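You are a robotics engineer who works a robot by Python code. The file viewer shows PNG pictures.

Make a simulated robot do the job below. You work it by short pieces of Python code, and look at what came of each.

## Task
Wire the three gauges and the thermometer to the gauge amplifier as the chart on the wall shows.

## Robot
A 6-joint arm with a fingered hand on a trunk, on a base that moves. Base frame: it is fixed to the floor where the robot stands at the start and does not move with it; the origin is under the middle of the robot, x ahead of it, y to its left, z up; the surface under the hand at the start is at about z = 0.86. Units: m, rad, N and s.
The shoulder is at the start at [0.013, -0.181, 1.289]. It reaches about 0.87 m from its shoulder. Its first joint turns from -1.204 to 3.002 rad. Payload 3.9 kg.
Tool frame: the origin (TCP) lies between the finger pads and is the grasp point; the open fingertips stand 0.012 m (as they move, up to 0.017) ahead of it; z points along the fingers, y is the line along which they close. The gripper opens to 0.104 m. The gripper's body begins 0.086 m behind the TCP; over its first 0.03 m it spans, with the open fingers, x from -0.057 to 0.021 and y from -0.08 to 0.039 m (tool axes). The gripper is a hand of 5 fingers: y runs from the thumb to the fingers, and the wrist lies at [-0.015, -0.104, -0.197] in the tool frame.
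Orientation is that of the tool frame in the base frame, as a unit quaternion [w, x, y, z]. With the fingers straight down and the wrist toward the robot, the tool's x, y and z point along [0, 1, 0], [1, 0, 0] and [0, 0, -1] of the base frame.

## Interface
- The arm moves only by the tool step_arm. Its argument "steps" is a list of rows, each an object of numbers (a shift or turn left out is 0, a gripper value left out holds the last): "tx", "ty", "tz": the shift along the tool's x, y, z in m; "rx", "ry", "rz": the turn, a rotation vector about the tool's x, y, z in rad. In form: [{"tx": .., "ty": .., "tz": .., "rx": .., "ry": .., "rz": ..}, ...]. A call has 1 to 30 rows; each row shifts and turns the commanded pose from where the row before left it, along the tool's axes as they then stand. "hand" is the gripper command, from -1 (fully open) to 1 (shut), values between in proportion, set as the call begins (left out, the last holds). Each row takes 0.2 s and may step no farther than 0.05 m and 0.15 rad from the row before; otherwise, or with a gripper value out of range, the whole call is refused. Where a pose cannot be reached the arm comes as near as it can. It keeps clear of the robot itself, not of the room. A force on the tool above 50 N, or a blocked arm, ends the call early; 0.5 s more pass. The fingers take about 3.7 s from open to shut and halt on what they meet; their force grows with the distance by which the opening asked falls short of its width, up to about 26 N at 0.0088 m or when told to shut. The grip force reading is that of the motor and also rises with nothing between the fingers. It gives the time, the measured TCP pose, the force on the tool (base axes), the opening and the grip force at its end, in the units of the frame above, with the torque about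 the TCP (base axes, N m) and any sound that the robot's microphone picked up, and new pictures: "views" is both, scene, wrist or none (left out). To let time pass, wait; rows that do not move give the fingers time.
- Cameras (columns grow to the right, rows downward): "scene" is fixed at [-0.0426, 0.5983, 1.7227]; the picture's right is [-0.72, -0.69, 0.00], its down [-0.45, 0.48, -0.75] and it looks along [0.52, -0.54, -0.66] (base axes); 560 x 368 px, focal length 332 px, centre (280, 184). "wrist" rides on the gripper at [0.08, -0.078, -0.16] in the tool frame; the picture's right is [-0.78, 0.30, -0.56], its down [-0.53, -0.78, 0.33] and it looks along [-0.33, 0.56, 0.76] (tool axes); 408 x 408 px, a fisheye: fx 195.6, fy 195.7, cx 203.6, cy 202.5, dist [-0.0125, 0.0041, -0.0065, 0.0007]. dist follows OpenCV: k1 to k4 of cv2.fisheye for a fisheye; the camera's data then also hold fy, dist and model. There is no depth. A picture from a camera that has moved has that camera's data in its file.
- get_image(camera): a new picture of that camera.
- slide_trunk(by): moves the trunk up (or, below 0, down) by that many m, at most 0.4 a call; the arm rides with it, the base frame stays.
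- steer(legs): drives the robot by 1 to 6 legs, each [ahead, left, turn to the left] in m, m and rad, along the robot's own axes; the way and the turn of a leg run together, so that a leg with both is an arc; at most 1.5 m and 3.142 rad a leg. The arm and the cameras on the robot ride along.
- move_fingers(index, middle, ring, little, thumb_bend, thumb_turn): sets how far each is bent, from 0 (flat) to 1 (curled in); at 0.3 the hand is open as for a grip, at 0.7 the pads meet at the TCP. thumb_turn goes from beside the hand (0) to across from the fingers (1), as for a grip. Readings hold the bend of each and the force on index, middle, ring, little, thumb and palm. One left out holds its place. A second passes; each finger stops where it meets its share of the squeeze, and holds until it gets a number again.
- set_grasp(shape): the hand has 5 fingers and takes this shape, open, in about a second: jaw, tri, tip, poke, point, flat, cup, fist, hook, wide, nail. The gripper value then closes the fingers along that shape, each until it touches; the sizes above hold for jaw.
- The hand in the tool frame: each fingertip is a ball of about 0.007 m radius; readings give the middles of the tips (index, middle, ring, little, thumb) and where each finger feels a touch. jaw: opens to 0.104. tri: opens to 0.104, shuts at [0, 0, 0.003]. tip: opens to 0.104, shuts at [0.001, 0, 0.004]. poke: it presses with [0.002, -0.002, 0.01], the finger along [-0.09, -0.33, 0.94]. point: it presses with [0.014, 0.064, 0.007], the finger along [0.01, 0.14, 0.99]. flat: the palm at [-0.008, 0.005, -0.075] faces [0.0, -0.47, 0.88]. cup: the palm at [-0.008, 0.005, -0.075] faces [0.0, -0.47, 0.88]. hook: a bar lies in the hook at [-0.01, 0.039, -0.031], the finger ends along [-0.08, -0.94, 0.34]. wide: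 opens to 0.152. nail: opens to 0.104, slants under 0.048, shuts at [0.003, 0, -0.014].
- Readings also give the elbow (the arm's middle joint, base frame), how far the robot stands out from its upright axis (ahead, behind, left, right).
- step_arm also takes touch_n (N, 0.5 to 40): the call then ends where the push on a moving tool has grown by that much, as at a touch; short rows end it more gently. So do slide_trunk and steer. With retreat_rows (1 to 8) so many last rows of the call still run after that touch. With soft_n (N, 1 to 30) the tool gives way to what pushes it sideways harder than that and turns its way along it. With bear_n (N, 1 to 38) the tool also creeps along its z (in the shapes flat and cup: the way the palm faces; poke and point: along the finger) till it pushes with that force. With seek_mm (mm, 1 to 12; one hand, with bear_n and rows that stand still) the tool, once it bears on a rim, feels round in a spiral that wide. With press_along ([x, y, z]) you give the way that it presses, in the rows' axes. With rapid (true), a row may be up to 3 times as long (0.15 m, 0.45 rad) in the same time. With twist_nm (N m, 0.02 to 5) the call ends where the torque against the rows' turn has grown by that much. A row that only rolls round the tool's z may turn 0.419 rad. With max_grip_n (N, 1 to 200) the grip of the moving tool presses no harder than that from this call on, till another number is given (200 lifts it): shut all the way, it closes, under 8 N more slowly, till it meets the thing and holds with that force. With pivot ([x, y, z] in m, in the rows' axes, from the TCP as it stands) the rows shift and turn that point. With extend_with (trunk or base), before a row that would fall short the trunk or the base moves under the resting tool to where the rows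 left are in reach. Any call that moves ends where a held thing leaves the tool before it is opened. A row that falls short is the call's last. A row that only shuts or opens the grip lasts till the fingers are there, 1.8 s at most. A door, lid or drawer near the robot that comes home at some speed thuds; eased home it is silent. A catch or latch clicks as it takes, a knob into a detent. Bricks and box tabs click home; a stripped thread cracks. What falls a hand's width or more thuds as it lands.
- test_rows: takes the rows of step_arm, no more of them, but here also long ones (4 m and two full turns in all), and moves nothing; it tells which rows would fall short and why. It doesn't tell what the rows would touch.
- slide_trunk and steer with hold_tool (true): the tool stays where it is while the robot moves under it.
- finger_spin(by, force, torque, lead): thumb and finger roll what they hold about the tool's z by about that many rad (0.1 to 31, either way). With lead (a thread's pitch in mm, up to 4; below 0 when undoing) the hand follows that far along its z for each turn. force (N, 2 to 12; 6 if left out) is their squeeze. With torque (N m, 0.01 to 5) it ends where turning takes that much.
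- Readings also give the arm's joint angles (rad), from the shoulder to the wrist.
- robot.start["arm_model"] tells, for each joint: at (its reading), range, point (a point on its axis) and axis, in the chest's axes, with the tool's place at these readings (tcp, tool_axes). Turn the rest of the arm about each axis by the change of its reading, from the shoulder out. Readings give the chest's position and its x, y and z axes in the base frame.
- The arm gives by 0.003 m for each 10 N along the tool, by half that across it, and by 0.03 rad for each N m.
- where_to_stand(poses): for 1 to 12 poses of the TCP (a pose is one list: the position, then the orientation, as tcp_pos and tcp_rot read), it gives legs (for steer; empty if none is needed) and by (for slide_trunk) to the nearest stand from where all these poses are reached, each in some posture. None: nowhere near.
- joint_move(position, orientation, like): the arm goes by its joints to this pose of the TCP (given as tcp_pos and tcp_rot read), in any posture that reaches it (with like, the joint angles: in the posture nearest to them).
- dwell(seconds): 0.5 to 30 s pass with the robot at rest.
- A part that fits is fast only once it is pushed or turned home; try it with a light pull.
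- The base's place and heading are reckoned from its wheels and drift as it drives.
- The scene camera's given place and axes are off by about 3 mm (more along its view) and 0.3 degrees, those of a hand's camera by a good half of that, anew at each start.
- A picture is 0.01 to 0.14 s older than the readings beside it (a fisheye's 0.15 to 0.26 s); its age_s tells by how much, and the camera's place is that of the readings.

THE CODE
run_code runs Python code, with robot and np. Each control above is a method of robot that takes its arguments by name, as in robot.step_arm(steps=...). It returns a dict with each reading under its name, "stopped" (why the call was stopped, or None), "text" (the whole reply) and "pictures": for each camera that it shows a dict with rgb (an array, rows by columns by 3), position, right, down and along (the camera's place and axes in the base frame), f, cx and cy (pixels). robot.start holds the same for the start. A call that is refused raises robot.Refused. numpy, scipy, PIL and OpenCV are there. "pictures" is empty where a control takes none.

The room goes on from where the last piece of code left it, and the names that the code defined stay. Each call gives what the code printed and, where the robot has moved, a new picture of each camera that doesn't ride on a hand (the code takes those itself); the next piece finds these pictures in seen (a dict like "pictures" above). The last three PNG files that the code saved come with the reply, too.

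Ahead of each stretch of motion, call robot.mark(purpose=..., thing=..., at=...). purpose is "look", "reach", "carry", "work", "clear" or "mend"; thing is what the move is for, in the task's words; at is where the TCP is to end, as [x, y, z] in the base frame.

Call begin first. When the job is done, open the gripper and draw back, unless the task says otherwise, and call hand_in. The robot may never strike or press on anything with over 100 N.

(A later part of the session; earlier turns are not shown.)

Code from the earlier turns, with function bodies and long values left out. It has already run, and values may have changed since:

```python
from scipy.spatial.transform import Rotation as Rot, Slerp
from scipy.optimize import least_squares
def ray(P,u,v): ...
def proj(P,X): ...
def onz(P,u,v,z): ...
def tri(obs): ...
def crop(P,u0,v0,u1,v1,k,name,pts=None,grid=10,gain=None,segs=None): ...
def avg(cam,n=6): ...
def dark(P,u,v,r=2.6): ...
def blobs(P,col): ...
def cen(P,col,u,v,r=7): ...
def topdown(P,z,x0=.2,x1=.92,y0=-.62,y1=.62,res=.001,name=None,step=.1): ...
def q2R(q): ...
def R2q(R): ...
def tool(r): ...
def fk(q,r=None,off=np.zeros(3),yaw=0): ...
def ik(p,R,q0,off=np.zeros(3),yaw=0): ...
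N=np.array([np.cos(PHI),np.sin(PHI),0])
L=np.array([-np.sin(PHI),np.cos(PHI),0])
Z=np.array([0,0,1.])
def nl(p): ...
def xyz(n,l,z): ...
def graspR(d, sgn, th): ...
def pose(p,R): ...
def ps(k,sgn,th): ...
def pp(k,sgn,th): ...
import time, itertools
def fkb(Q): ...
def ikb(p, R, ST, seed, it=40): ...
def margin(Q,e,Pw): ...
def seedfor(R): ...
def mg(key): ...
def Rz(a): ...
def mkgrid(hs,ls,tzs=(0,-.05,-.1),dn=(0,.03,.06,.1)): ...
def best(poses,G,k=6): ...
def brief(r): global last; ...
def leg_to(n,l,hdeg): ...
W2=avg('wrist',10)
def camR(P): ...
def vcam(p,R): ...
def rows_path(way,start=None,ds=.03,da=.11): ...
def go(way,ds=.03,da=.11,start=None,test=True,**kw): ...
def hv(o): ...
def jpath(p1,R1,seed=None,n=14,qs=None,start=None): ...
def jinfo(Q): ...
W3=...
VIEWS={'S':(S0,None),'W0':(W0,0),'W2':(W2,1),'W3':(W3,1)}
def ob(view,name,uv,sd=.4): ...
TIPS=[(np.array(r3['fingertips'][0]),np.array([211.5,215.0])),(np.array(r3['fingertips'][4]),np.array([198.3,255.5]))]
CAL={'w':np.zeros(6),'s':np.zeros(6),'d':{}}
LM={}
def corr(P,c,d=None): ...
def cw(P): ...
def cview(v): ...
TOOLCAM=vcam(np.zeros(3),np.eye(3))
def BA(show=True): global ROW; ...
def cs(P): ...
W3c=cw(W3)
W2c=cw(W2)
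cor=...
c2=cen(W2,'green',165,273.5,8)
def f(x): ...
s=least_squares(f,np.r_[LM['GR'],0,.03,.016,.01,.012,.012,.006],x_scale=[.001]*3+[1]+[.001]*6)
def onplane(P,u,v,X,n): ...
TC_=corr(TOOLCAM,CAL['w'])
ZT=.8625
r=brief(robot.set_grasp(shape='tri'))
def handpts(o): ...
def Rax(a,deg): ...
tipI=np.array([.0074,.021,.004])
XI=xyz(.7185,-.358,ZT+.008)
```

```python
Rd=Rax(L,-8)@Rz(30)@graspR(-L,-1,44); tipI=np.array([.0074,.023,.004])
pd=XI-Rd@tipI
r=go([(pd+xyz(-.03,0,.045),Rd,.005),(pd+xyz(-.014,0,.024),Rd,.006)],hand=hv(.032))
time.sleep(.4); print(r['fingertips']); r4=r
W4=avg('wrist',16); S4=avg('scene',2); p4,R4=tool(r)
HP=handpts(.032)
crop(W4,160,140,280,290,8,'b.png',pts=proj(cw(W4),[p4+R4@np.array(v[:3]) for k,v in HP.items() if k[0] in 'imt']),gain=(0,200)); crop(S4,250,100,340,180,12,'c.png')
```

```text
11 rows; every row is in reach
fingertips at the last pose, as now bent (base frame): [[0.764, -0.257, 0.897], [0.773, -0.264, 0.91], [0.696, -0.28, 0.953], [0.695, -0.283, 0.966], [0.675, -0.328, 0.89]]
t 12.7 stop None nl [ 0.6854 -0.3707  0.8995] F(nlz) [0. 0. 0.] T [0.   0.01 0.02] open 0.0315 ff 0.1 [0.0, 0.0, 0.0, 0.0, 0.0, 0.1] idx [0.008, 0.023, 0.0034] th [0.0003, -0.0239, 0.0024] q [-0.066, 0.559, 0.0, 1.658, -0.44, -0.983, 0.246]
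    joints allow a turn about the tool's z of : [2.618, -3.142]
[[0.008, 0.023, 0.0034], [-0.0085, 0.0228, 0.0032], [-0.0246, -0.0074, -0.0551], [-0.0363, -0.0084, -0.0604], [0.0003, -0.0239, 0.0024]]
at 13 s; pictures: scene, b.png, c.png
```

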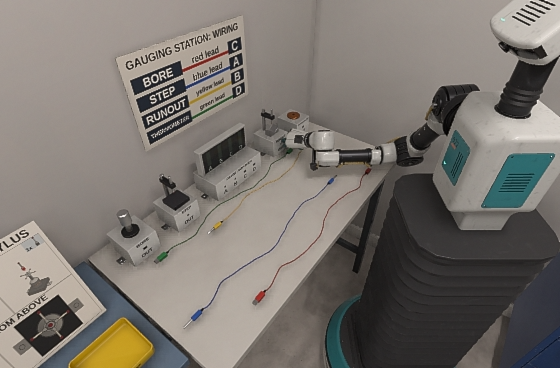

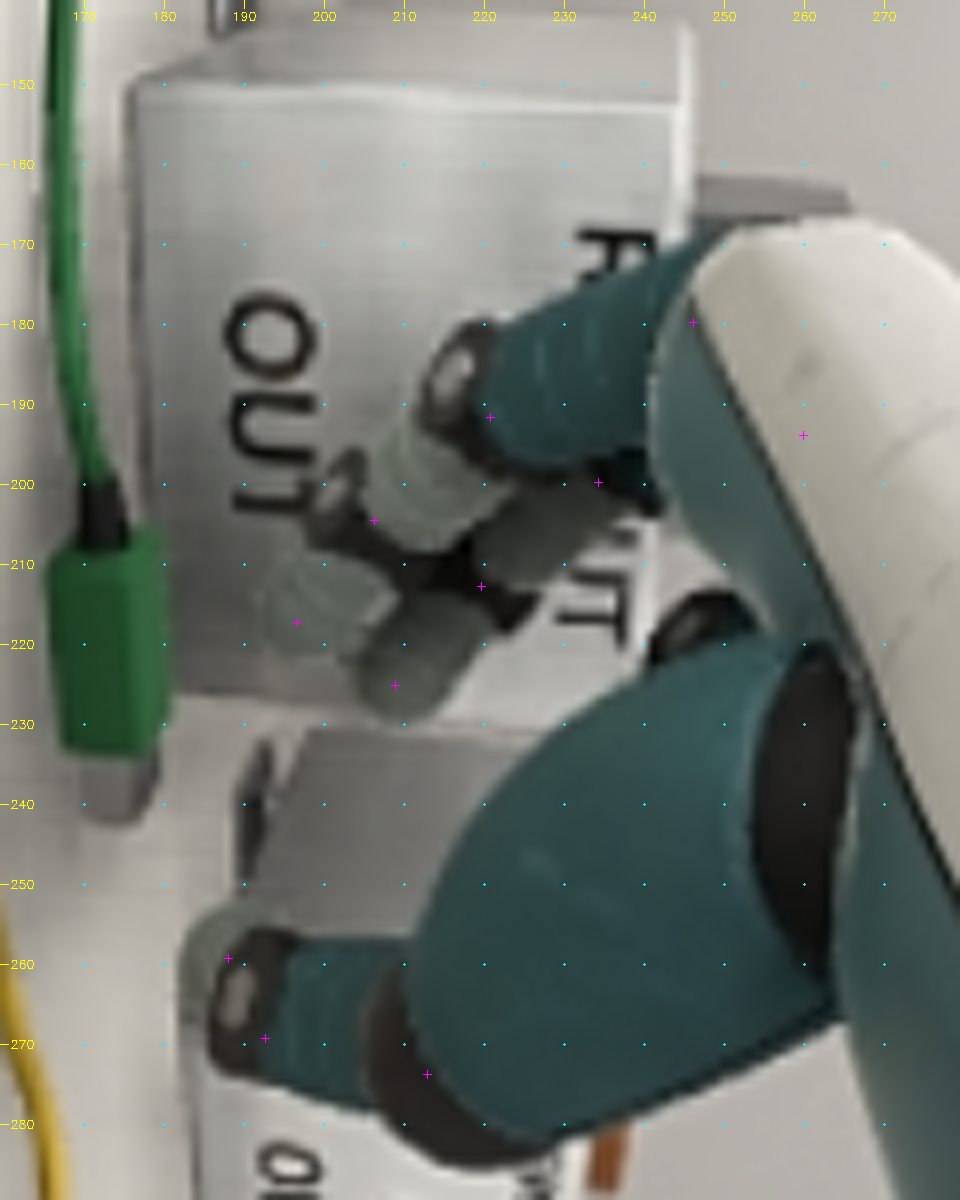

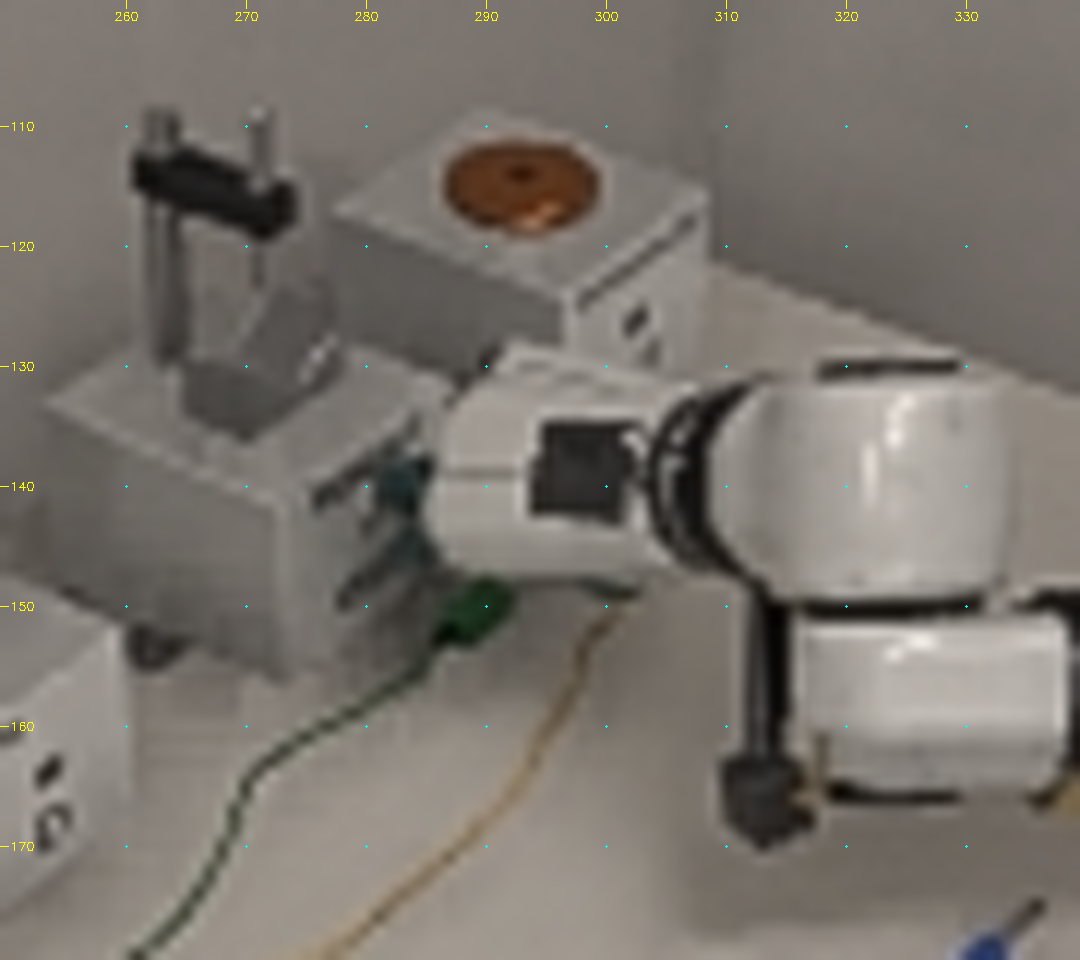

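```python
VIEWS['W4']=(W4,1)
crop(W4,140,0,300,160,7,'a.png',gain=(0,220))
ob('W4','runBL',(175.8,151),.7); ob('W4','GR',(173.2,220.5),.5)
TIPS+=[(np.array(r4['fingertips'][0]),np.array([197.8,216])),(np.array(r4['fingertips'][1]),np.array([210,223.8]))]
print([nl(x) for x in fk(r['joint angles'])[2]],nl(W4['position']))
print(proj(cw(W4),[LM[k] for k in ['D','C','ampBR','ampTR','runBL','runBR','GR','YR','TH','thBL']]))
crop(W4,140,220,260,350,8,'b.png',gain=(0,220))
```

```text
[array([ 0.0905, -0.278 ,  1.2892]), array([ 0.1328, -0.3334,  1.2893]), array([ 0.1595, -0.3794,  1.2054]), array([ 0.2455, -0.4685,  1.0073]), array([ 0.3299, -0.4183,  0.9815]), array([ 0.5094, -0.3113,  1.0325]), array([ 0.5575, -0.3212,  1.0075])] [ 0.5283 -0.2626  0.9373]
[[214.2263  38.8492]
 [213.7741   2.5844]
 [173.6023  74.6996]
 [246.4869  72.3781]
 [175.6521 150.6016]
 [179.9601 227.4856]
 [173.6021 222.1705]
 [175.4923 346.3906]
 [210.2715 294.3346]
 [182.1269 268.1086]]
at 13 s; pictures: a.png, b.png
```

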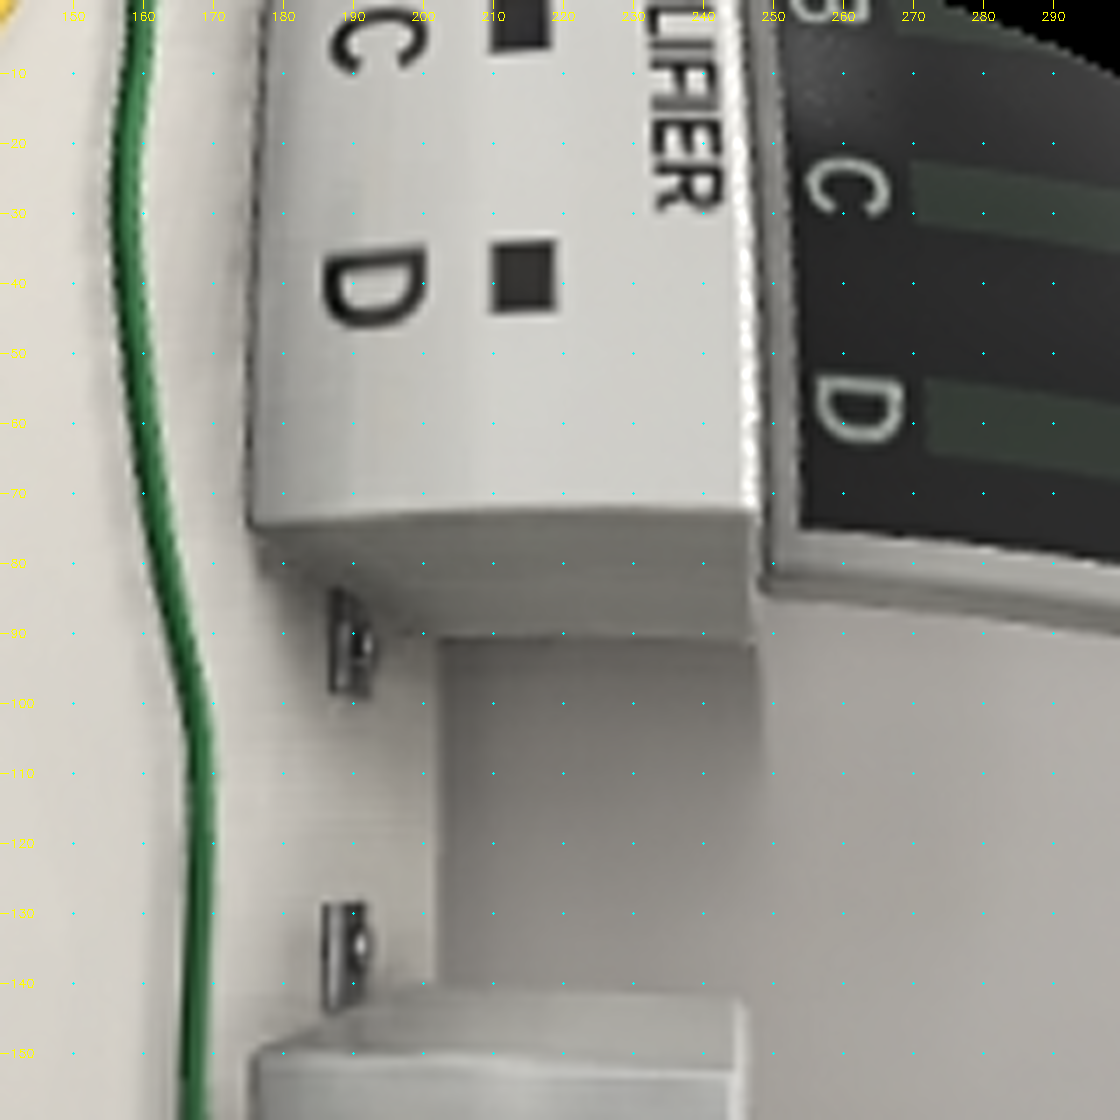

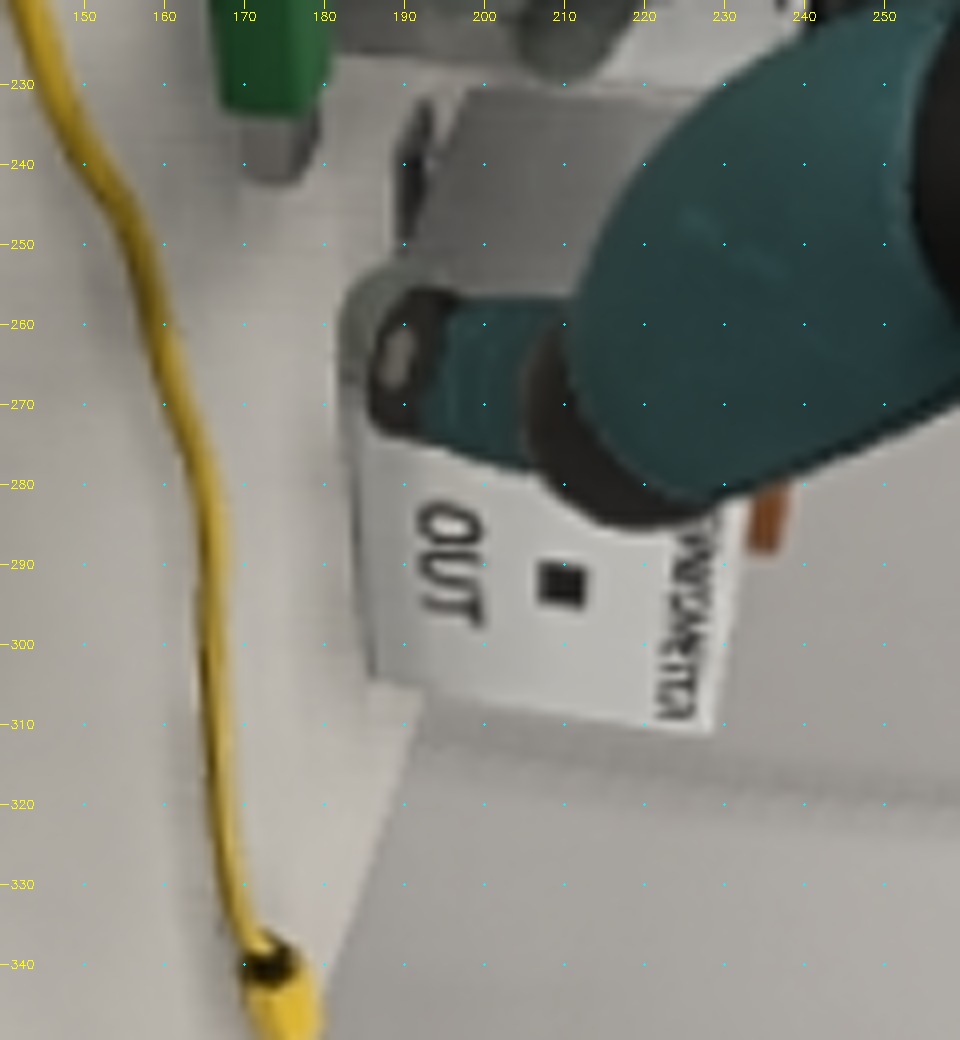

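```python
ob('W4','D',dark(W4,214.3,39,8.5),.25); ob('W4','TH',dark(W4,209.7,292.6,5.5),.25); ob('W4','ampBR',(175,74.5),.6); ob('W4','ampTR',(247,72.4),.6); ob('W4','YR',(175,345),.8)
BA()
W3c=cw(W3); W2c=cw(W2); W4c=cw(W4)
def f2(x):
    c=x[:3]; Rp=Rz(x[3])@np.stack([-L,N,Z],1); h=x[4:7]/2
    return np.r_[f(x),np.concatenate([proj(W4c,c+Rp@(np.array(s)*h))-uv for s,uv in [((-1,-1,-1),(165.2,210)),((-1,-1,1),(175,210)),((-1,1,1),(180,205)),((1,1,1),(181.4,229)),((1,-1,1),(177,234.5)),((1,-1,-1),(167.2,233.3))]])]
s=least_squares(f2,s.x,x_scale=[.001]*3+[1]+[.001]*6); print(nl(s.x[:3]),s.x[3:],s.fun.round(1))
```

```text
S {}
W0 {'ampTR': (0.3, 0.8), 'thBL': (0.0, 1.9)}
W2 {'runBR': (0.1, 1.1)}
W3 {'ampBR': (0.6, -0.0), 'ampTR': (0.5, -0.1), 'GR': (0.3, -0.7), 'YR': (-0.0, -0.6)}
W4 {'GR': (-0.1, 0.8), 'YR': (0.2, 0.5)}
{'w': array([ 0.0018,  0.0004, -0.0032, -0.0019,  0.0014, -0.003 ]), 's': array([ 0.0011,  0.0002,  0.0042, -0.0058,  0.0029,  0.0029]), 'd': {0: array([-0.0023, -0.001 ,  0.0117])}} row 7.315047964604837 [0.7285 0.9064]
A [0.7285 0.0019 0.9062]
B [ 0.7293 -0.0531  0.9063]
BORE [0.7237 0.3498 0.9064]
C [ 0.73   -0.1077  0.9066]
D [ 0.731  -0.1626  0.9066]
GR [ 0.7034 -0.3641  0.8675]
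RUN [ 0.7334 -0.341   0.9063]
STEP [0.7261 0.1793 0.9064]
TH [ 0.736  -0.5096  0.9061]
YR [ 0.6502 -0.5589  0.8695]
ampBR [ 0.7354 -0.2024  0.8618]
ampTR [ 0.733  -0.2033  0.94  ]
runBL [ 0.736  -0.2915  0.8622]
runBR [ 0.7307 -0.3875  0.8649]
thBL [ 0.7392 -0.4654  0.8607]
[ 0.7039 -0.3634  0.8673] [-0.3827  0.0299  0.0142  0.0116  0.0136  0.0113  0.0078] [ 0.2 -1.2  0.7 -1.2  0.5 -0.6  0.  -1.   0.5 -1.   0.5 -0.6 -0.2 -0.6  0.4 -0.   0.5  0.3  0.2 -0.7  0.1 -0.5  0.  -0.3 -0.1 -0.1  0.1  0.1  0.4  0.3  0.3
  0.  -0.4  0.3  0.   1.4 -0.6  1.1 -0.8  0.6 -0.3  1.4 -0.2  1.2]
at 13 s; pictures: none, as the robot has not moved
```

```python
ZT=.862
XI=xyz(.7195,-.358,ZT+.009); tipI=np.array([.008,.023,.0034]); pd=XI-Rd@tipI
robot.mark(purpose='reach',thing='green lead, right plug',at=pd.tolist())
r=go([(pd+xyz(-.001,0,.014),Rd,.005),(pd,Rd,.004)],touch_n=4)
time.sleep(.4); print(r['fingertips'])
W5=avg('wrist',12)
crop(W5,160,160,280,290,8,'b.png',gain=(0,200))
```

```text
8 rows; every row is in reach
fingertips at the last pose, as now bent (base frame): [[0.754, -0.275, 0.871], [0.76, -0.285, 0.883], [0.711, -0.28, 0.931], [0.711, -0.284, 0.943], [0.719, -0.307, 0.872]]
t 14.4 stop stopped in row 6: the force on the tool changed by as much as was asked; the commanded pose now lies on the row's line, as far along as the tool got nl [ 0.6972 -0.3723  0.8892] F(nlz) [-3.5  0.1 -0.5] T [ 0.03 -0.03  0.08] open 0.0311 ff 0.1 [0.0, 4.0, 0.1, 0.0, 0.0, 0.0] idx [0.008, 0.023, 0.0034] th [0.0003, -0.0239, 0.0024] q [-0.033, 0.548, 0.0, 1.585, -0.45, -0.93, 0.25]
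    touch : [None, [-0.01, 0.0416, -0.0032], None, None, None]
    joints allow a turn about the tool's z of : [2.618, -3.316]
    stopped in row 6 : the force on the tool changed by as much as was asked; the commanded pose now lies on the row's line, as far along as the tool got
[[0.008, 0.023, 0.0034], [-0.0087, 0.0214, 0.0035], [-0.0246, -0.0074, -0.0551], [-0.0363, -0.0084, -0.0604], [0.0003, -0.0239, 0.0024]]
at 14 s; pictures: scene, b.png
```

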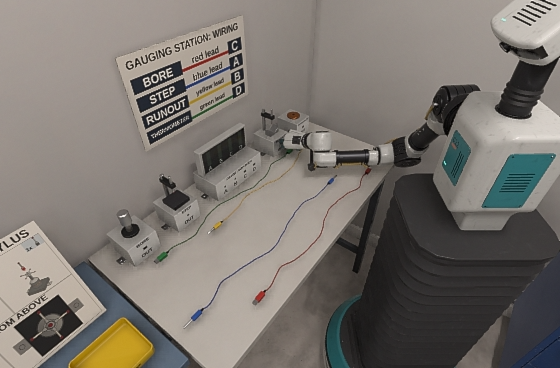

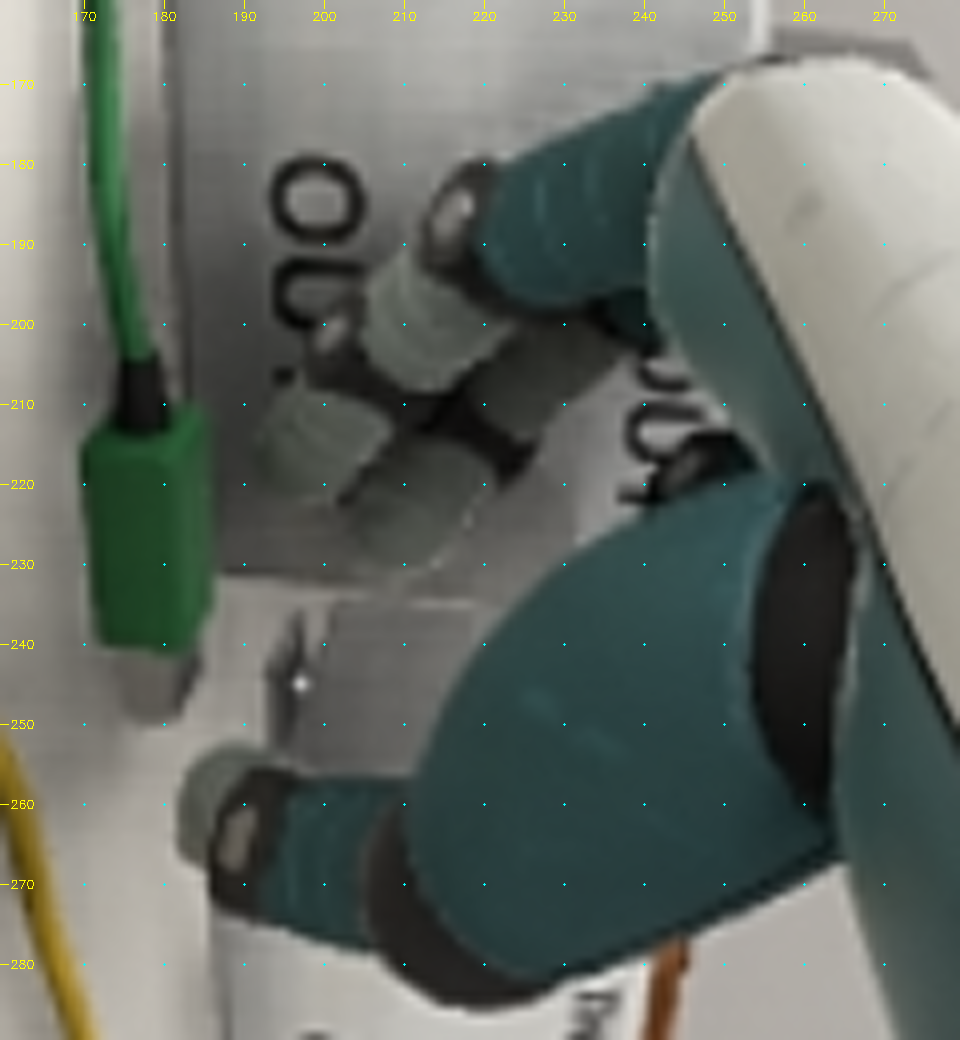

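```python
p5,R5=tool(r); print('touch',nl(p5+R5@r['touch'][1]),'idx',nl(p5+R5@r['fingertips'][0]),'th',nl(p5+R5@r['fingertips'][4]),r['bend'])
W5c=cw(W5)
cor5=[((-1,-1,-1),(169.2,216)),((-1,-1,1),(180,216.3)),((-1,1,1),(185,209.7)),((1,1,1),(186.5,235.5)),((1,-1,1),(182,241.7)),((1,-1,-1),(171.3,240.3))]
def f3(x):
    c=x[:3]; Rp=Rz(x[3])@np.stack([-L,N,Z],1); h=x[4:7]/2
    return np.r_[f2(x),np.concatenate([proj(W5c,c+Rp@(np.array(s)*h))-uv for s,uv in cor5])]
s=least_squares(f3,s.x,x_scale=[.001]*3+[1]+[.001]*6); print(nl(s.x[:3]),s.x[3:],s.fun.round(1))
```

```text
touch [ 0.734  -0.3556  0.9038] idx [ 0.7163 -0.3578  0.8839] th [ 0.6778 -0.3856  0.8845] [0.58, 0.59, 0.95, 0.96, 0.58, 1.0]
[ 0.7037 -0.3636  0.8673] [-0.0506  0.03    0.0145  0.0117  0.0133  0.0112  0.0079] [-0.  -0.9  0.5 -0.9  0.4 -0.5  0.  -0.9  0.5 -0.8  0.3 -0.3 -0.3 -0.3  0.3  0.1  0.5  0.3  0.2 -0.6  0.  -0.4 -0.  -0.3 -0.1 -0.   0.1  0.1  0.3  0.3  0.3
  0.  -0.6  0.7 -0.1  1.8 -0.6  1.3 -0.8  0.8 -0.4  1.8 -0.4  1.6  0.3 -1.4  0.7 -0.5 -0.   0.  -0.5 -1.1  0.2 -0.2  0.4 -0.3]
at 14 s; pictures: none, as the robot has not moved
```

```python
r=brief(robot.move_fingers(index=.555,middle=.61)); print(r['fingertips'],r['bend'])
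p5,R5=tool(r); xi=nl(p5+R5@r['fingertips'][0]); print(xi)
if abs(xi[0]-.7192)<.002:
    r=go([(p5+xyz(min(0,.7192-xi[0]),0,ZT+.009-xi[2]),R5,.004)],touch_n=4)
    time.sleep(.4); W6=avg('wrist',8)
    crop(W6,160,160,280,290,8,'b.png',gain=(0,200)); p5,R5=tool(r); print(nl(p5+R5@r['fingertips'][0]),nl(p5+R5@r['fingertips'][4]))
```

```text
t 15.7 stop None nl [ 0.6974 -0.3727  0.8896] F(nlz) [-2.3 -0.9  0.2] T [ 0.03 -0.07  0.01] open 0.0364 ff 1.1 [0.0, 2.9, 0.1, 0.0, 0.0, 0.1] idx [0.0059, 0.0274, 0.004] th [0.0003, -0.0239, 0.0024] q [-0.033, 0.548, 0.0, 1.585, -0.45, -0.93, 0.251]
    mean force : [-1.91, -0.24, 0.2]
    touch : [None, [-0.0115, 0.0417, -0.003], None, None, None]
[[0.0059, 0.0274, 0.004], [-0.0087, 0.0214, 0.0035], [-0.0246, -0.0074, -0.0551], [-0.0363, -0.0084, -0.0604], [0.0003, -0.0239, 0.0024]] [0.55, 0.6, 0.95, 0.96, 0.58, 1.0]
[ 0.7211 -0.3577  0.886 ]
4 rows; every row is in reach
fingertips at the last pose, as now bent (base frame): [[0.755, -0.274, 0.872], [0.755, -0.287, 0.882], [0.708, -0.281, 0.93], [0.708, -0.285, 0.942], [0.716, -0.308, 0.871]]
t 17.4 stop None nl [ 0.6959 -0.372   0.8776] F(nlz) [-0.7 -0.3  0.4] T [ 0.02 -0.   -0.03] open 0.0364 ff 0.1 [0.0, 0.0, 0.0, 0.1, 0.1, 0.1] idx [0.0059, 0.0274, 0.004] th [0.0003, -0.0239, 0.0024] q [-0.035, 0.529, 0.0, 1.548, -0.483, -0.901, 0.272]
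    joints allow a turn about the tool's z of : [2.443, -2.967]
[ 0.7196 -0.3569  0.8739] [ 0.6764 -0.3852  0.8729]
at 17 s; pictures: scene, b.png
```

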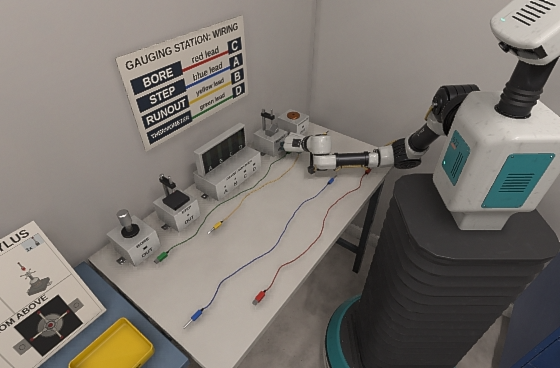

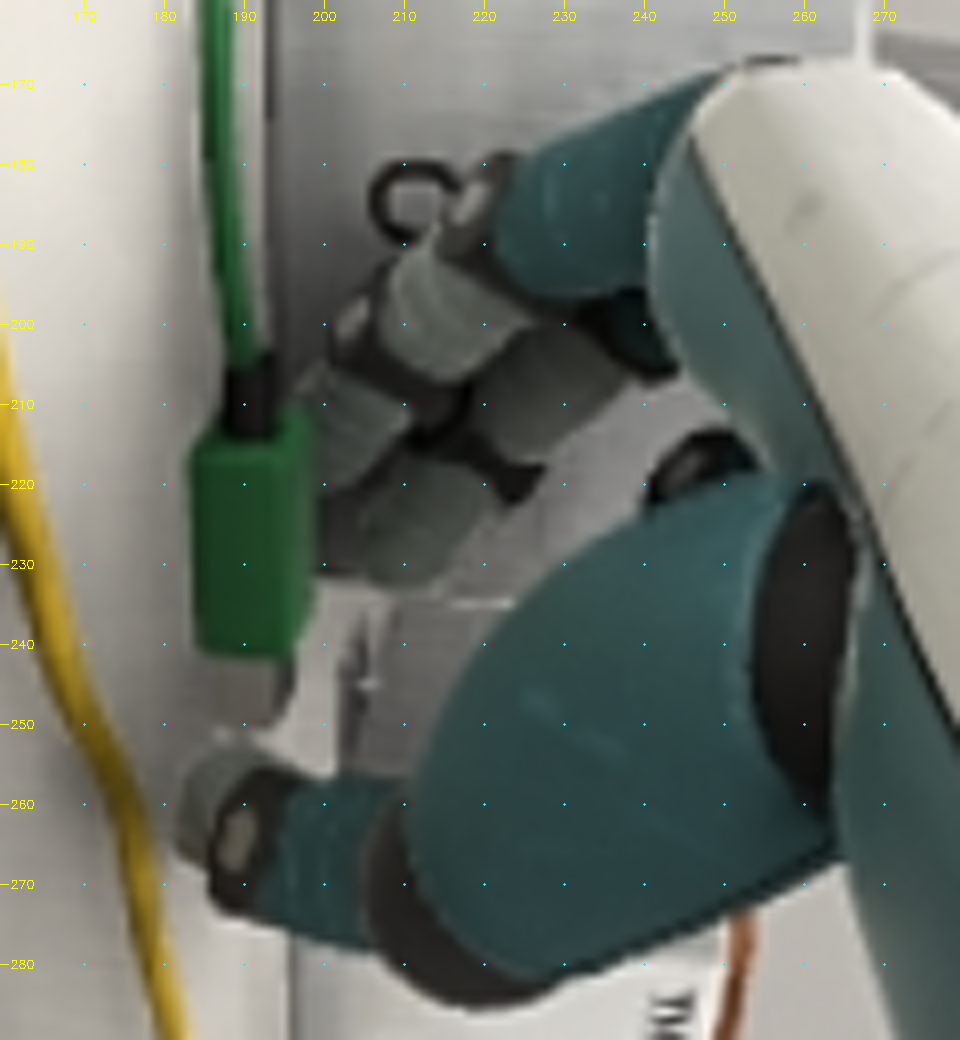

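```python
TC_=corr(TOOLCAM,CAL['w'])
for nm,uv,x in [('ring PIP cap',(245,217.5),-.019),('mid PIP',(235,198),-.008),('mid DIP',(219,211),-.009),('idx PIP',(221,189),.01)]:
    print(nm,onplane(TC_,*uv,np.array([x,0,0]),np.array([1.,0,0])))
p6,R6=tool(r); ti6=np.array(r['fingertips'][0]); x6=p6+R6@ti6
way=[]
for i in range(1,13):
    a=i/12; dr=.0225*min(1,a/.75); ti=8*max(0,1-a/.4); b=max(0,(a-.15)/.85)
    R=Rax(L,-ti)@Rz(30*(1-b))@graspR(-L,-1,44-36*b)
    o=.032-.011*min(1,a/.25); tI=np.array([.008,o/2+.007,.0035])
    p=xyz(.7196-dr,-.357,ZT+.009-.001*a)-R@tI; way.append((p,R))
    H={k:(nl(p+R@np.array(v[:3])),v[3]) for k,v in handpts(o).items()}
    print(i,{k:round(float(.7338-x[0]-r_)*1000,1) for k,(x,r_) in H.items() if x[0]>.715 and x[2]-r_<.942},'thumb',H['tt'][0],'mid',H['mt'][0])
```

```text
ring PIP cap [-0.019   0.0229 -0.0402]
mid PIP [-0.008   0.0433 -0.0314]
mid DIP [-0.009   0.0368 -0.0064]
idx PIP [ 0.01    0.0425 -0.0302]
1 {'it': 9.3, 'iD': 7.0, 'mt': 4.6, 'mD': 1.1, 'mP': 3.0, 'rP': 9.2} thumb [ 0.6826 -0.3826  0.8728] mid [ 0.7222 -0.3682  0.8834]
2 {'iD': 9.0, 'mt': 6.7, 'mD': 2.8, 'mP': 3.2, 'rP': 8.1} thumb [ 0.6831 -0.3805  0.8739] mid [ 0.7201 -0.3684  0.883 ]
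3 {'iD': 10.3, 'iP': 10.2, 'mt': 9.1, 'mD': 3.8, 'mP': 1.6, 'rP': 5.5, 'lP': 7.7} thumb [ 0.683  -0.3775  0.8745] mid [ 0.7177 -0.3693  0.8819]
4 {'iP': 9.6, 'mt': 11.7, 'mD': 5.1, 'mP': 1.1, 'rP': 4.8, 'lP': 6.3} thumb [ 0.6797 -0.3763  0.8749] mid [ 0.7151 -0.3702  0.8807]
5 {'iP': 9.3, 'mD': 6.6, 'mP': 1.0, 'rP': 4.8, 'rM': 7.3, 'lP': 5.8} thumb [ 0.6765 -0.375   0.8751] mid [ 0.7124 -0.371   0.8796]
6 {'iP': 9.9, 'mD': 8.9, 'mP': 2.1, 'rP': 6.4, 'rM': 7.5, 'lP': 7.5} thumb [ 0.6732 -0.3737  0.8746] mid [ 0.7093 -0.3718  0.8786]
7 {'iP': 10.6, 'mD': 11.3, 'mP': 3.5, 'rP': 8.4, 'lP': 9.7} thumb [ 0.6699 -0.3723  0.8742] mid [ 0.7062 -0.3725  0.8775]
8 {'mP': 5.2, 'rP': 10.7} thumb [ 0.6667 -0.3708  0.8737] mid [ 0.7029 -0.3731  0.8765]
9 {'mP': 7.2} thumb [ 0.6636 -0.3693  0.8731] mid [ 0.6997 -0.3735  0.8754]
10 {'mP': 7.0} thumb [ 0.663  -0.3678  0.8726] mid [ 0.6988 -0.3739  0.8742]
11 {'mP': 7.0} thumb [ 0.6625 -0.3661  0.8721] mid [ 0.698  -0.3742  0.8731]
12 {'iP': 10.4, 'mP': 7.4} thumb [ 0.6621 -0.3645  0.8716] mid [ 0.6971 -0.3744  0.8719]
at 17 s; pictures: none, as the robot has not moved
```

```python
way=[]
for i in range(1,13):
    a=i/12; dr=.0225*min(1,a/.5); ti=8*max(0,1-a/.4); b=max(0,(a-.25)/.75)
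    R=Rax(L,-ti)@Rz(30*(1-b))@graspR(-L,-1,44-36*b)
    c=min(1,a/.25); tI=ti6*(1-c)+np.array([.008,.0175,.0035])*c
    p=xyz(.7196-dr,-.357,ZT+.012-.003*c-.0005*a)-R@tI; way.append((p,R)); print(nl(p))
robot.mark(purpose='work',thing='green lead, right plug',at=way[-1][0].tolist())
r=go(way,ds=.02,da=.15,hand=hv(.021),touch_n=6)
time.sleep(.4); W7=avg('wrist',12); r7=r
p7,R7=tool(r); print([nl(p7+R7@r['fingertips'][i]) for i in (0,1,4)])
crop(W7,140,160,280,290,8,'b.png',gain=(0,200))
```

```text
[ 0.6953 -0.3709  0.8781]
[ 0.6949 -0.3697  0.8782]
[ 0.6945 -0.3686  0.8782]
[ 0.6905 -0.3683  0.8783]
[ 0.6865 -0.368   0.8783]
[ 0.6823 -0.3676  0.878 ]
[ 0.6819 -0.3672  0.8776]
[ 0.6814 -0.3668  0.8771]
[ 0.681  -0.3663  0.8767]
[ 0.6805 -0.3657  0.8762]
[ 0.68   -0.3651  0.8756]
[ 0.6796 -0.3644  0.8751]
12 rows; every row is in reach
fingertips at the last pose, as now bent (base frame): [[0.743, -0.278, 0.868], [0.737, -0.295, 0.871], [0.712, -0.304, 0.931], [0.712, -0.315, 0.939], [0.693, -0.289, 0.87]]
t 20.4 stop None nl [ 0.6792 -0.3663  0.8734] F(nlz) [-0.4 -0.4  0.9] T [-0.04  0.02  0.01] open 0.0221 ff 0.1 [0.0, 0.0, 0.0, 0.0, 0.0, 0.1] idx [0.0093, 0.0183, 0.0035] th [-0.001, -0.0185, 0.0028] q [0.033, 0.735, 0.0, 1.644, 0.215, -1.239, 0.728]
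    joints allow a turn about the tool's z of : [2.094, -1.92]
[array([ 0.6975, -0.3576,  0.8686]), array([ 0.6973, -0.3757,  0.8707]), array([ 0.6607, -0.3677,  0.8708])]
at 20 s; pictures: scene, b.png
```

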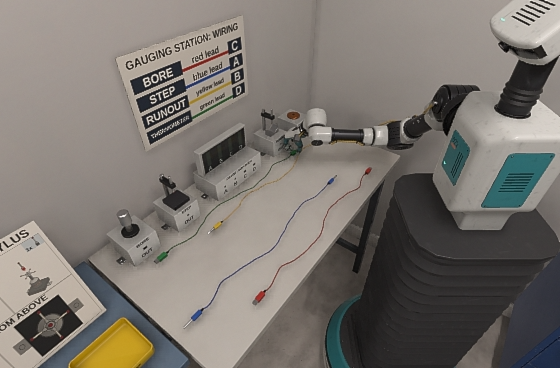

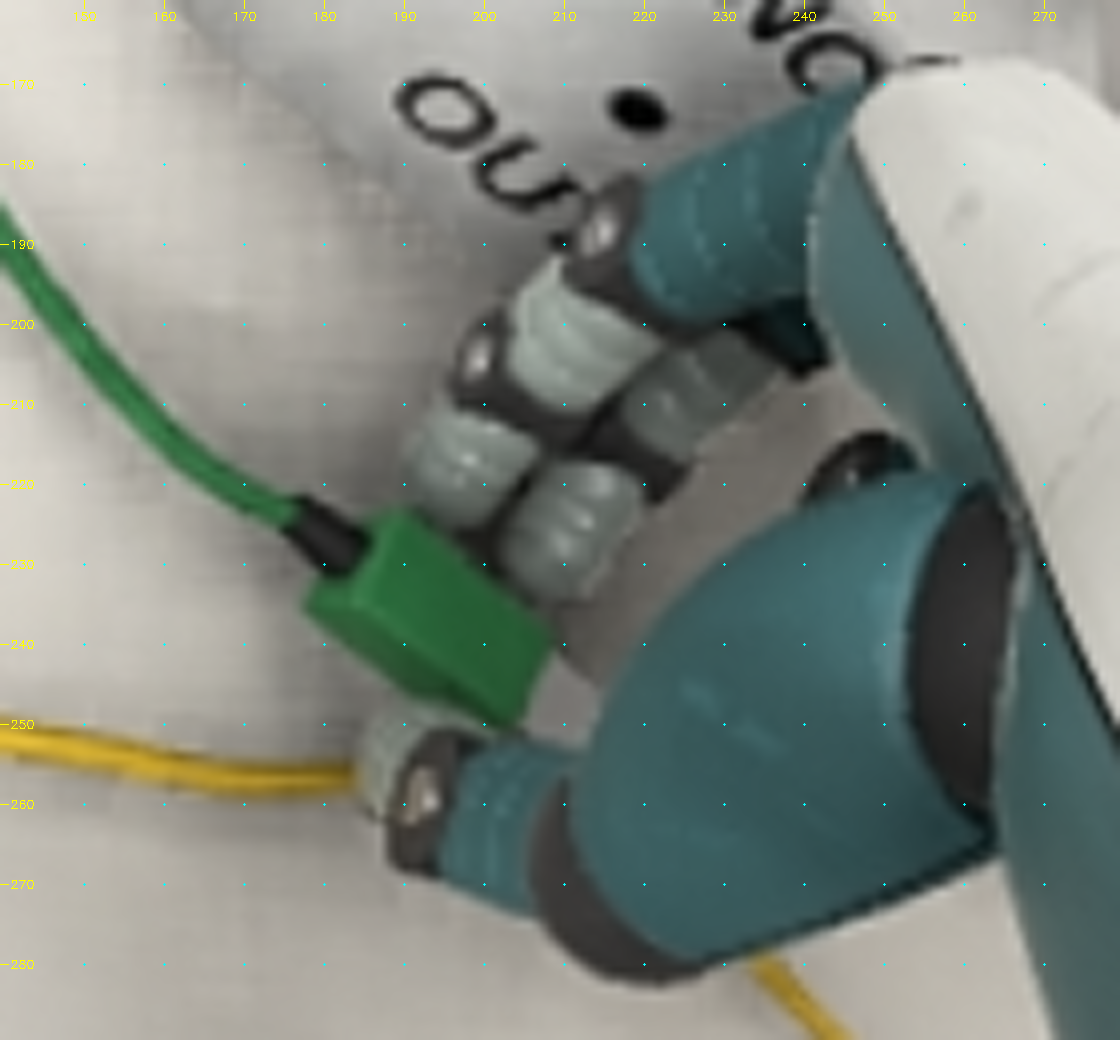

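```python
USB=np.array([.030,.0148,.0117])
def plugR(d): d=np.array(d,float); return np.stack([d,np.cross(Z,d),Z],1)
def fitbox(P,cors,c0_,Rb,dims,fixz=None,free_rot=(2,),prior=None):
    def un(x):
        c=c0_+x[:3]
        if fixz is not None: c=np.r_[c[:2],fixz]
        rv=np.zeros(3); rv[list(free_rot)]=x[3:]
        return c,Rb@Rot.from_rotvec(rv).as_matrix()
    def f(x):
        c,Rp=un(x); res=[proj(P,c+Rp@(np.array(s)*dims/2))-uv for s,uv in cors]+[x[:3]*5]
        if prior: res.append(prior(c,Rp))
        return np.concatenate(res)
    s=least_squares(f,np.zeros(3+len(free_rot)),x_scale=[.001]*3+[.02]*len(free_rot)); c,Rp=un(s.x)
    print('centre',nl(c),'rot deg',np.degrees(s.x[3:]),'res',s.fun[:2*len(cors)].round(1)); return c,Rp
c7,Rp7=fitbox(cw(W7),[((-1,-1,1),(183.3,234.8)),((-1,1,1),(189.7,222.3)),((1,1,1),(209,238.3)),((1,-1,1),(203.3,251)),((-1,-1,-1),(177,235.2))],xyz(.681,-.3635,.8677),plugR(-L),USB,fixz=.8675)
c7,Rp7=fitbox(cw(W7),[((-1,-1,1),(183.3,234.8)),((-1,1,1),(189.7,222.3)),((1,1,1),(209,238.3)),((1,-1,1),(203.3,251)),((-1,-1,-1),(177,235.2))],xyz(.681,-.3635,.8677),plugR(-L),USB,fixz=.866)
print(dark(W7,219,173.3,6),proj(cw(W7),LM['RUN']),proj(cw(W7),[p7+R7@r['fingertips'][i] for i in (0,1,4)]))
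crop(W7,0,0,408,408,3,'a.png',grid=20)
```

```text
centre [ 0.6803 -0.3648  0.8675] rot deg [-4.9547] res [ 0.1 -0.6 -0.3 -0.  -0.1  0.6  0.7 -0.4 -0.3  0.4]
centre [ 0.6811 -0.3657  0.866 ] rot deg [-5.0246] res [ 0.1 -0.6 -0.3  0.1 -0.2  0.6  0.6 -0.5 -0.2  0.4]
(np.float64(219.47222965623), np.float64(173.66916250893127)) [217.8631 173.679 ] [[194.2577 219.9777]
 [207.2041 228.5892]
 [191.0696 255.3558]]
at 20 s; pictures: a.png
```

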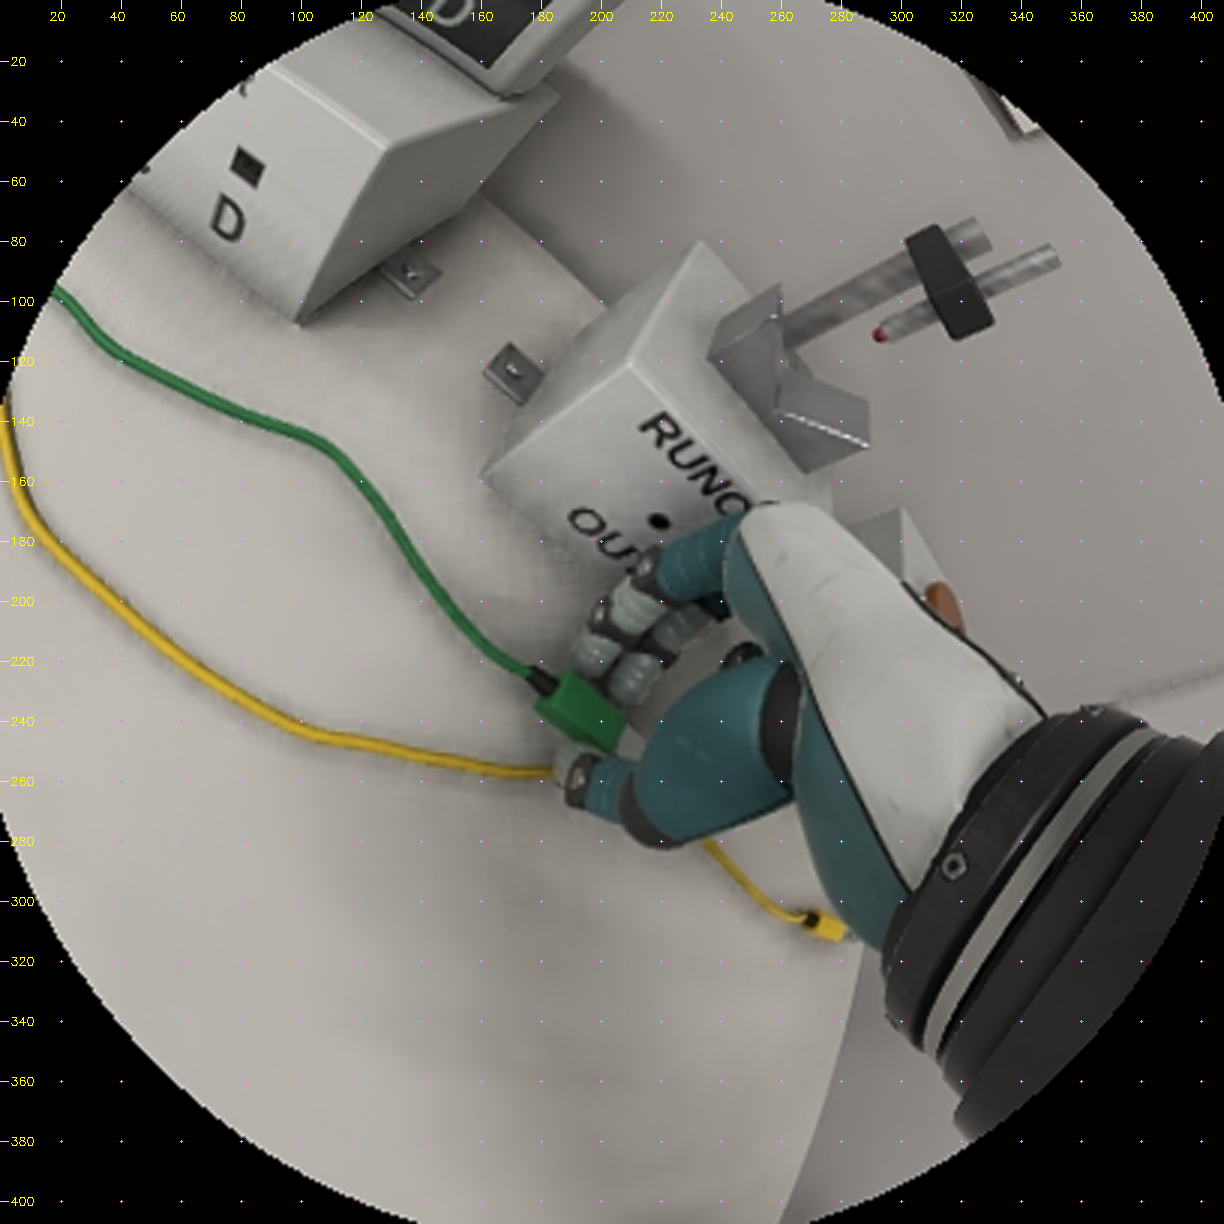

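```python
robot.mark(purpose='reach',thing='green lead, right plug',at=(p7+xyz(.0013,.004,0)).tolist())
r=go([(p7+xyz(.0013,.004,0),R7)],test=False)
r=brief(robot.step_arm(steps=[{}]*2,hand=1))
time.sleep(.4); W8=avg('wrist',12); r8=r
p8,R8=tool(r); print([nl(p8+R8@r['fingertips'][i]) for i in (0,1,4)],r['fingertips'])
crop(W8,160,190,240,280,12,'b.png',gain=(0,200),grid=5)
```

```text
t 21.0 stop None nl [ 0.68   -0.3612  0.8744] F(nlz) [-1.1 -2.4  2.7] T [ 0.03  0.05 -0.01] open 0.0205 ff 0.0 [0.0, 1.1, 0.0, 0.1, 0.1, 0.1] idx [0.0093, 0.0183, 0.0035] th [-0.0006, -0.0189, 0.0033] q [0.051, 0.717, 0.0, 1.635, 0.202, -1.246, 0.712]
    touch : [None, [-0.0076, 0.054, -0.0321], None, None, None]
    joints allow a turn about the tool's z of : [2.094, -1.92]
t 22.5 stop None nl [ 0.6806 -0.3615  0.8755] F(nlz) [-0.1  0.1  1.9] T [ 0.01 -0.01 -0.02] open 0.0065 ff 26.0 [11.4, 15.3, 0.1, 0.0, 27.0, 0.1] idx [0.0112, 0.0094, 0.0027] th [-0.0012, -0.0118, 0.0032] q [0.052, 0.716, 0.0, 1.634, 0.201, -1.246, 0.714]
    mean force : [-1.0, -0.44, 2.72]
    touch : [[0.0096, 0.0057, 0.0026], [-0.0064, 0.0079, 0.0036], None, None, [-0.0014, -0.0074, 0.0032]]
    joints allow a turn about the tool's z of : [2.094, -1.92]
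[array([ 0.6899, -0.3507,  0.8713]), array([ 0.6921, -0.3687,  0.8724]), array([ 0.6687, -0.3631,  0.8725])] [[0.0112, 0.0094, 0.0027], [-0.0068, 0.0116, 0.004], [-0.0251, -0.0068, -0.0626], [-0.0358, -0.0074, -0.0669], [-0.0012, -0.0118, 0.0032]]
at 22 s; pictures: scene, b.png
```

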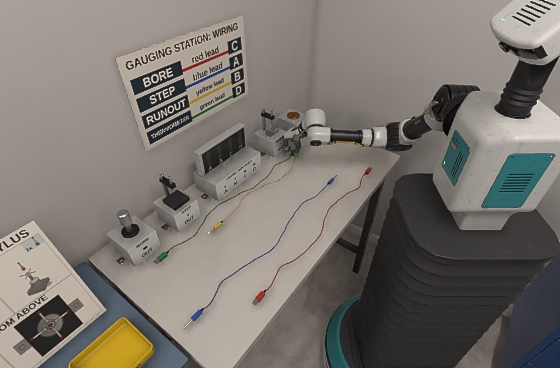

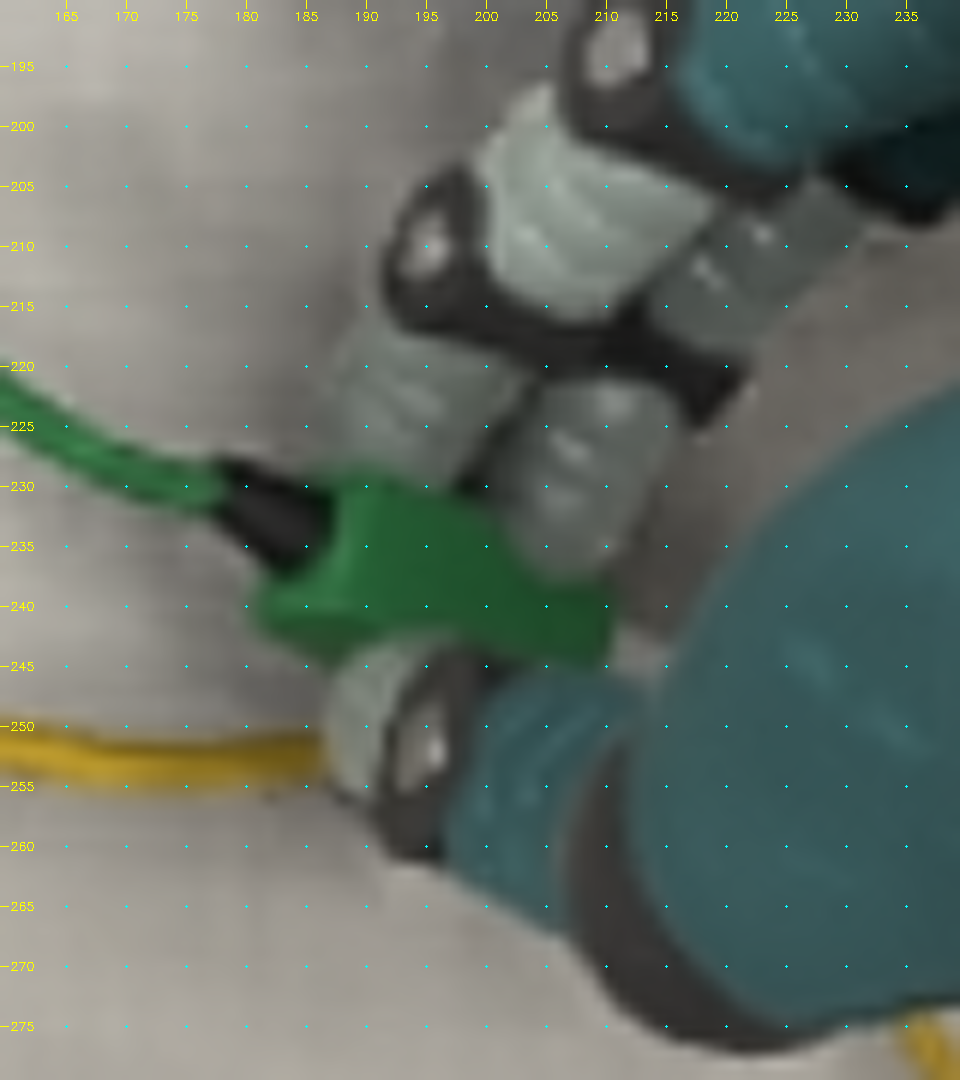

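```python
VIEWS['W7']=(W7,1); ob('W7','RUN',dark(W7,219,173.3,6),.25); ob('W7','D',dark(W7,82,55,9.5),.3); ob('W7','ampBR',(98.5,108),.7); ob('W7','ampTR',(128.3,49.3),.7); ob('W7','runBL',(160,158),.7)
Rins=Rz(90.7)@R8
print(nl(Rins[:,0]),nl(Rins[:,1]),nl(Rins[:,2]))
for yaw,c in [(60,(.63,-.43,.92)),(90,(.63,-.42,.92)),(90,(.64,-.44,.92)),(90,(.66,-.46,.92)),(90,(.68,-.51,.915)),(90,(.70,-.51,.915)),(90,(.68,-.51,.95)),(90,(.66,-.55,.92)),(90,(.66,-.58,.92))]:
    P=cw(vcam(xyz(*c),Rz(yaw)@R8)); print(yaw,c,proj(P,LM['TH']),proj(P,LM['RUN']),proj(P,LM['YR']))
way=[(p8+xyz(-.004,0,.008),R8,.009),(p8+xyz(-.02,0,.028),Rz(5)@R8,.014),(xyz(.635,-.385,.92),Rz(35)@R8),(xyz(.625,-.42,.922),Rins)]
t=go(way,test='only')
```

```text
[-0.9907 -0.0125 -0.1355] [-0.012   0.9999 -0.0049] [ 0.1355 -0.0032 -0.9908]
60 (0.63, -0.43, 0.92) [254.3187 291.2176] [240.1557 179.0457] [194.7197 337.2251]
90 (0.63, -0.42, 0.92) [229.8156 338.0815] [256.4292 226.1589] [144.6227 353.9523]
90 (0.64, -0.44, 0.92) [229.4004 322.5963] [254.9521 212.1491] [142.6055 337.2481]
90 (0.66, -0.46, 0.92) [223.7336 304.2163] [249.8165 194.8812] [132.9615 316.1851]
90 (0.68, -0.51, 0.915) [227.359  260.5725] [249.644  164.4009] [136.2126 267.7788]
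90 (0.7, -0.51, 0.915) [216.3897 253.453 ] [242.4212 156.2759] [120.0113 258.5757]
90 (0.68, -0.51, 0.95) [207.6145 261.6516] [233.9982 171.5543] [125.6482 266.6399]
90 (0.66, -0.55, 0.92) [240.967  239.8571] [256.6677 158.675 ] [162.9658 244.7305]
90 (0.66, -0.58, 0.92) [245.1857 221.5659] [258.2645 149.2902] [172.3769 223.4718]
17 rows; would fall short: row 7, 8, 9, 10, 11, 12, 13, 14, 15, 16, 17 (row 7: the arm can't take that pose from this posture; short by 0.008 m and 0.105 rad; another posture of the arm reaches the last pose; with extend_with the robot looks for a place from which the rows are in reach)
fingertips at the last pose, as now bent (base frame): [[0.657, -0.338, 0.915], [0.674, -0.334, 0.916], [0.686, -0.351, 0.984], [0.696, -0.35, 0.991], [0.672, -0.358, 0.917]]
at 22 s; pictures: scene
```

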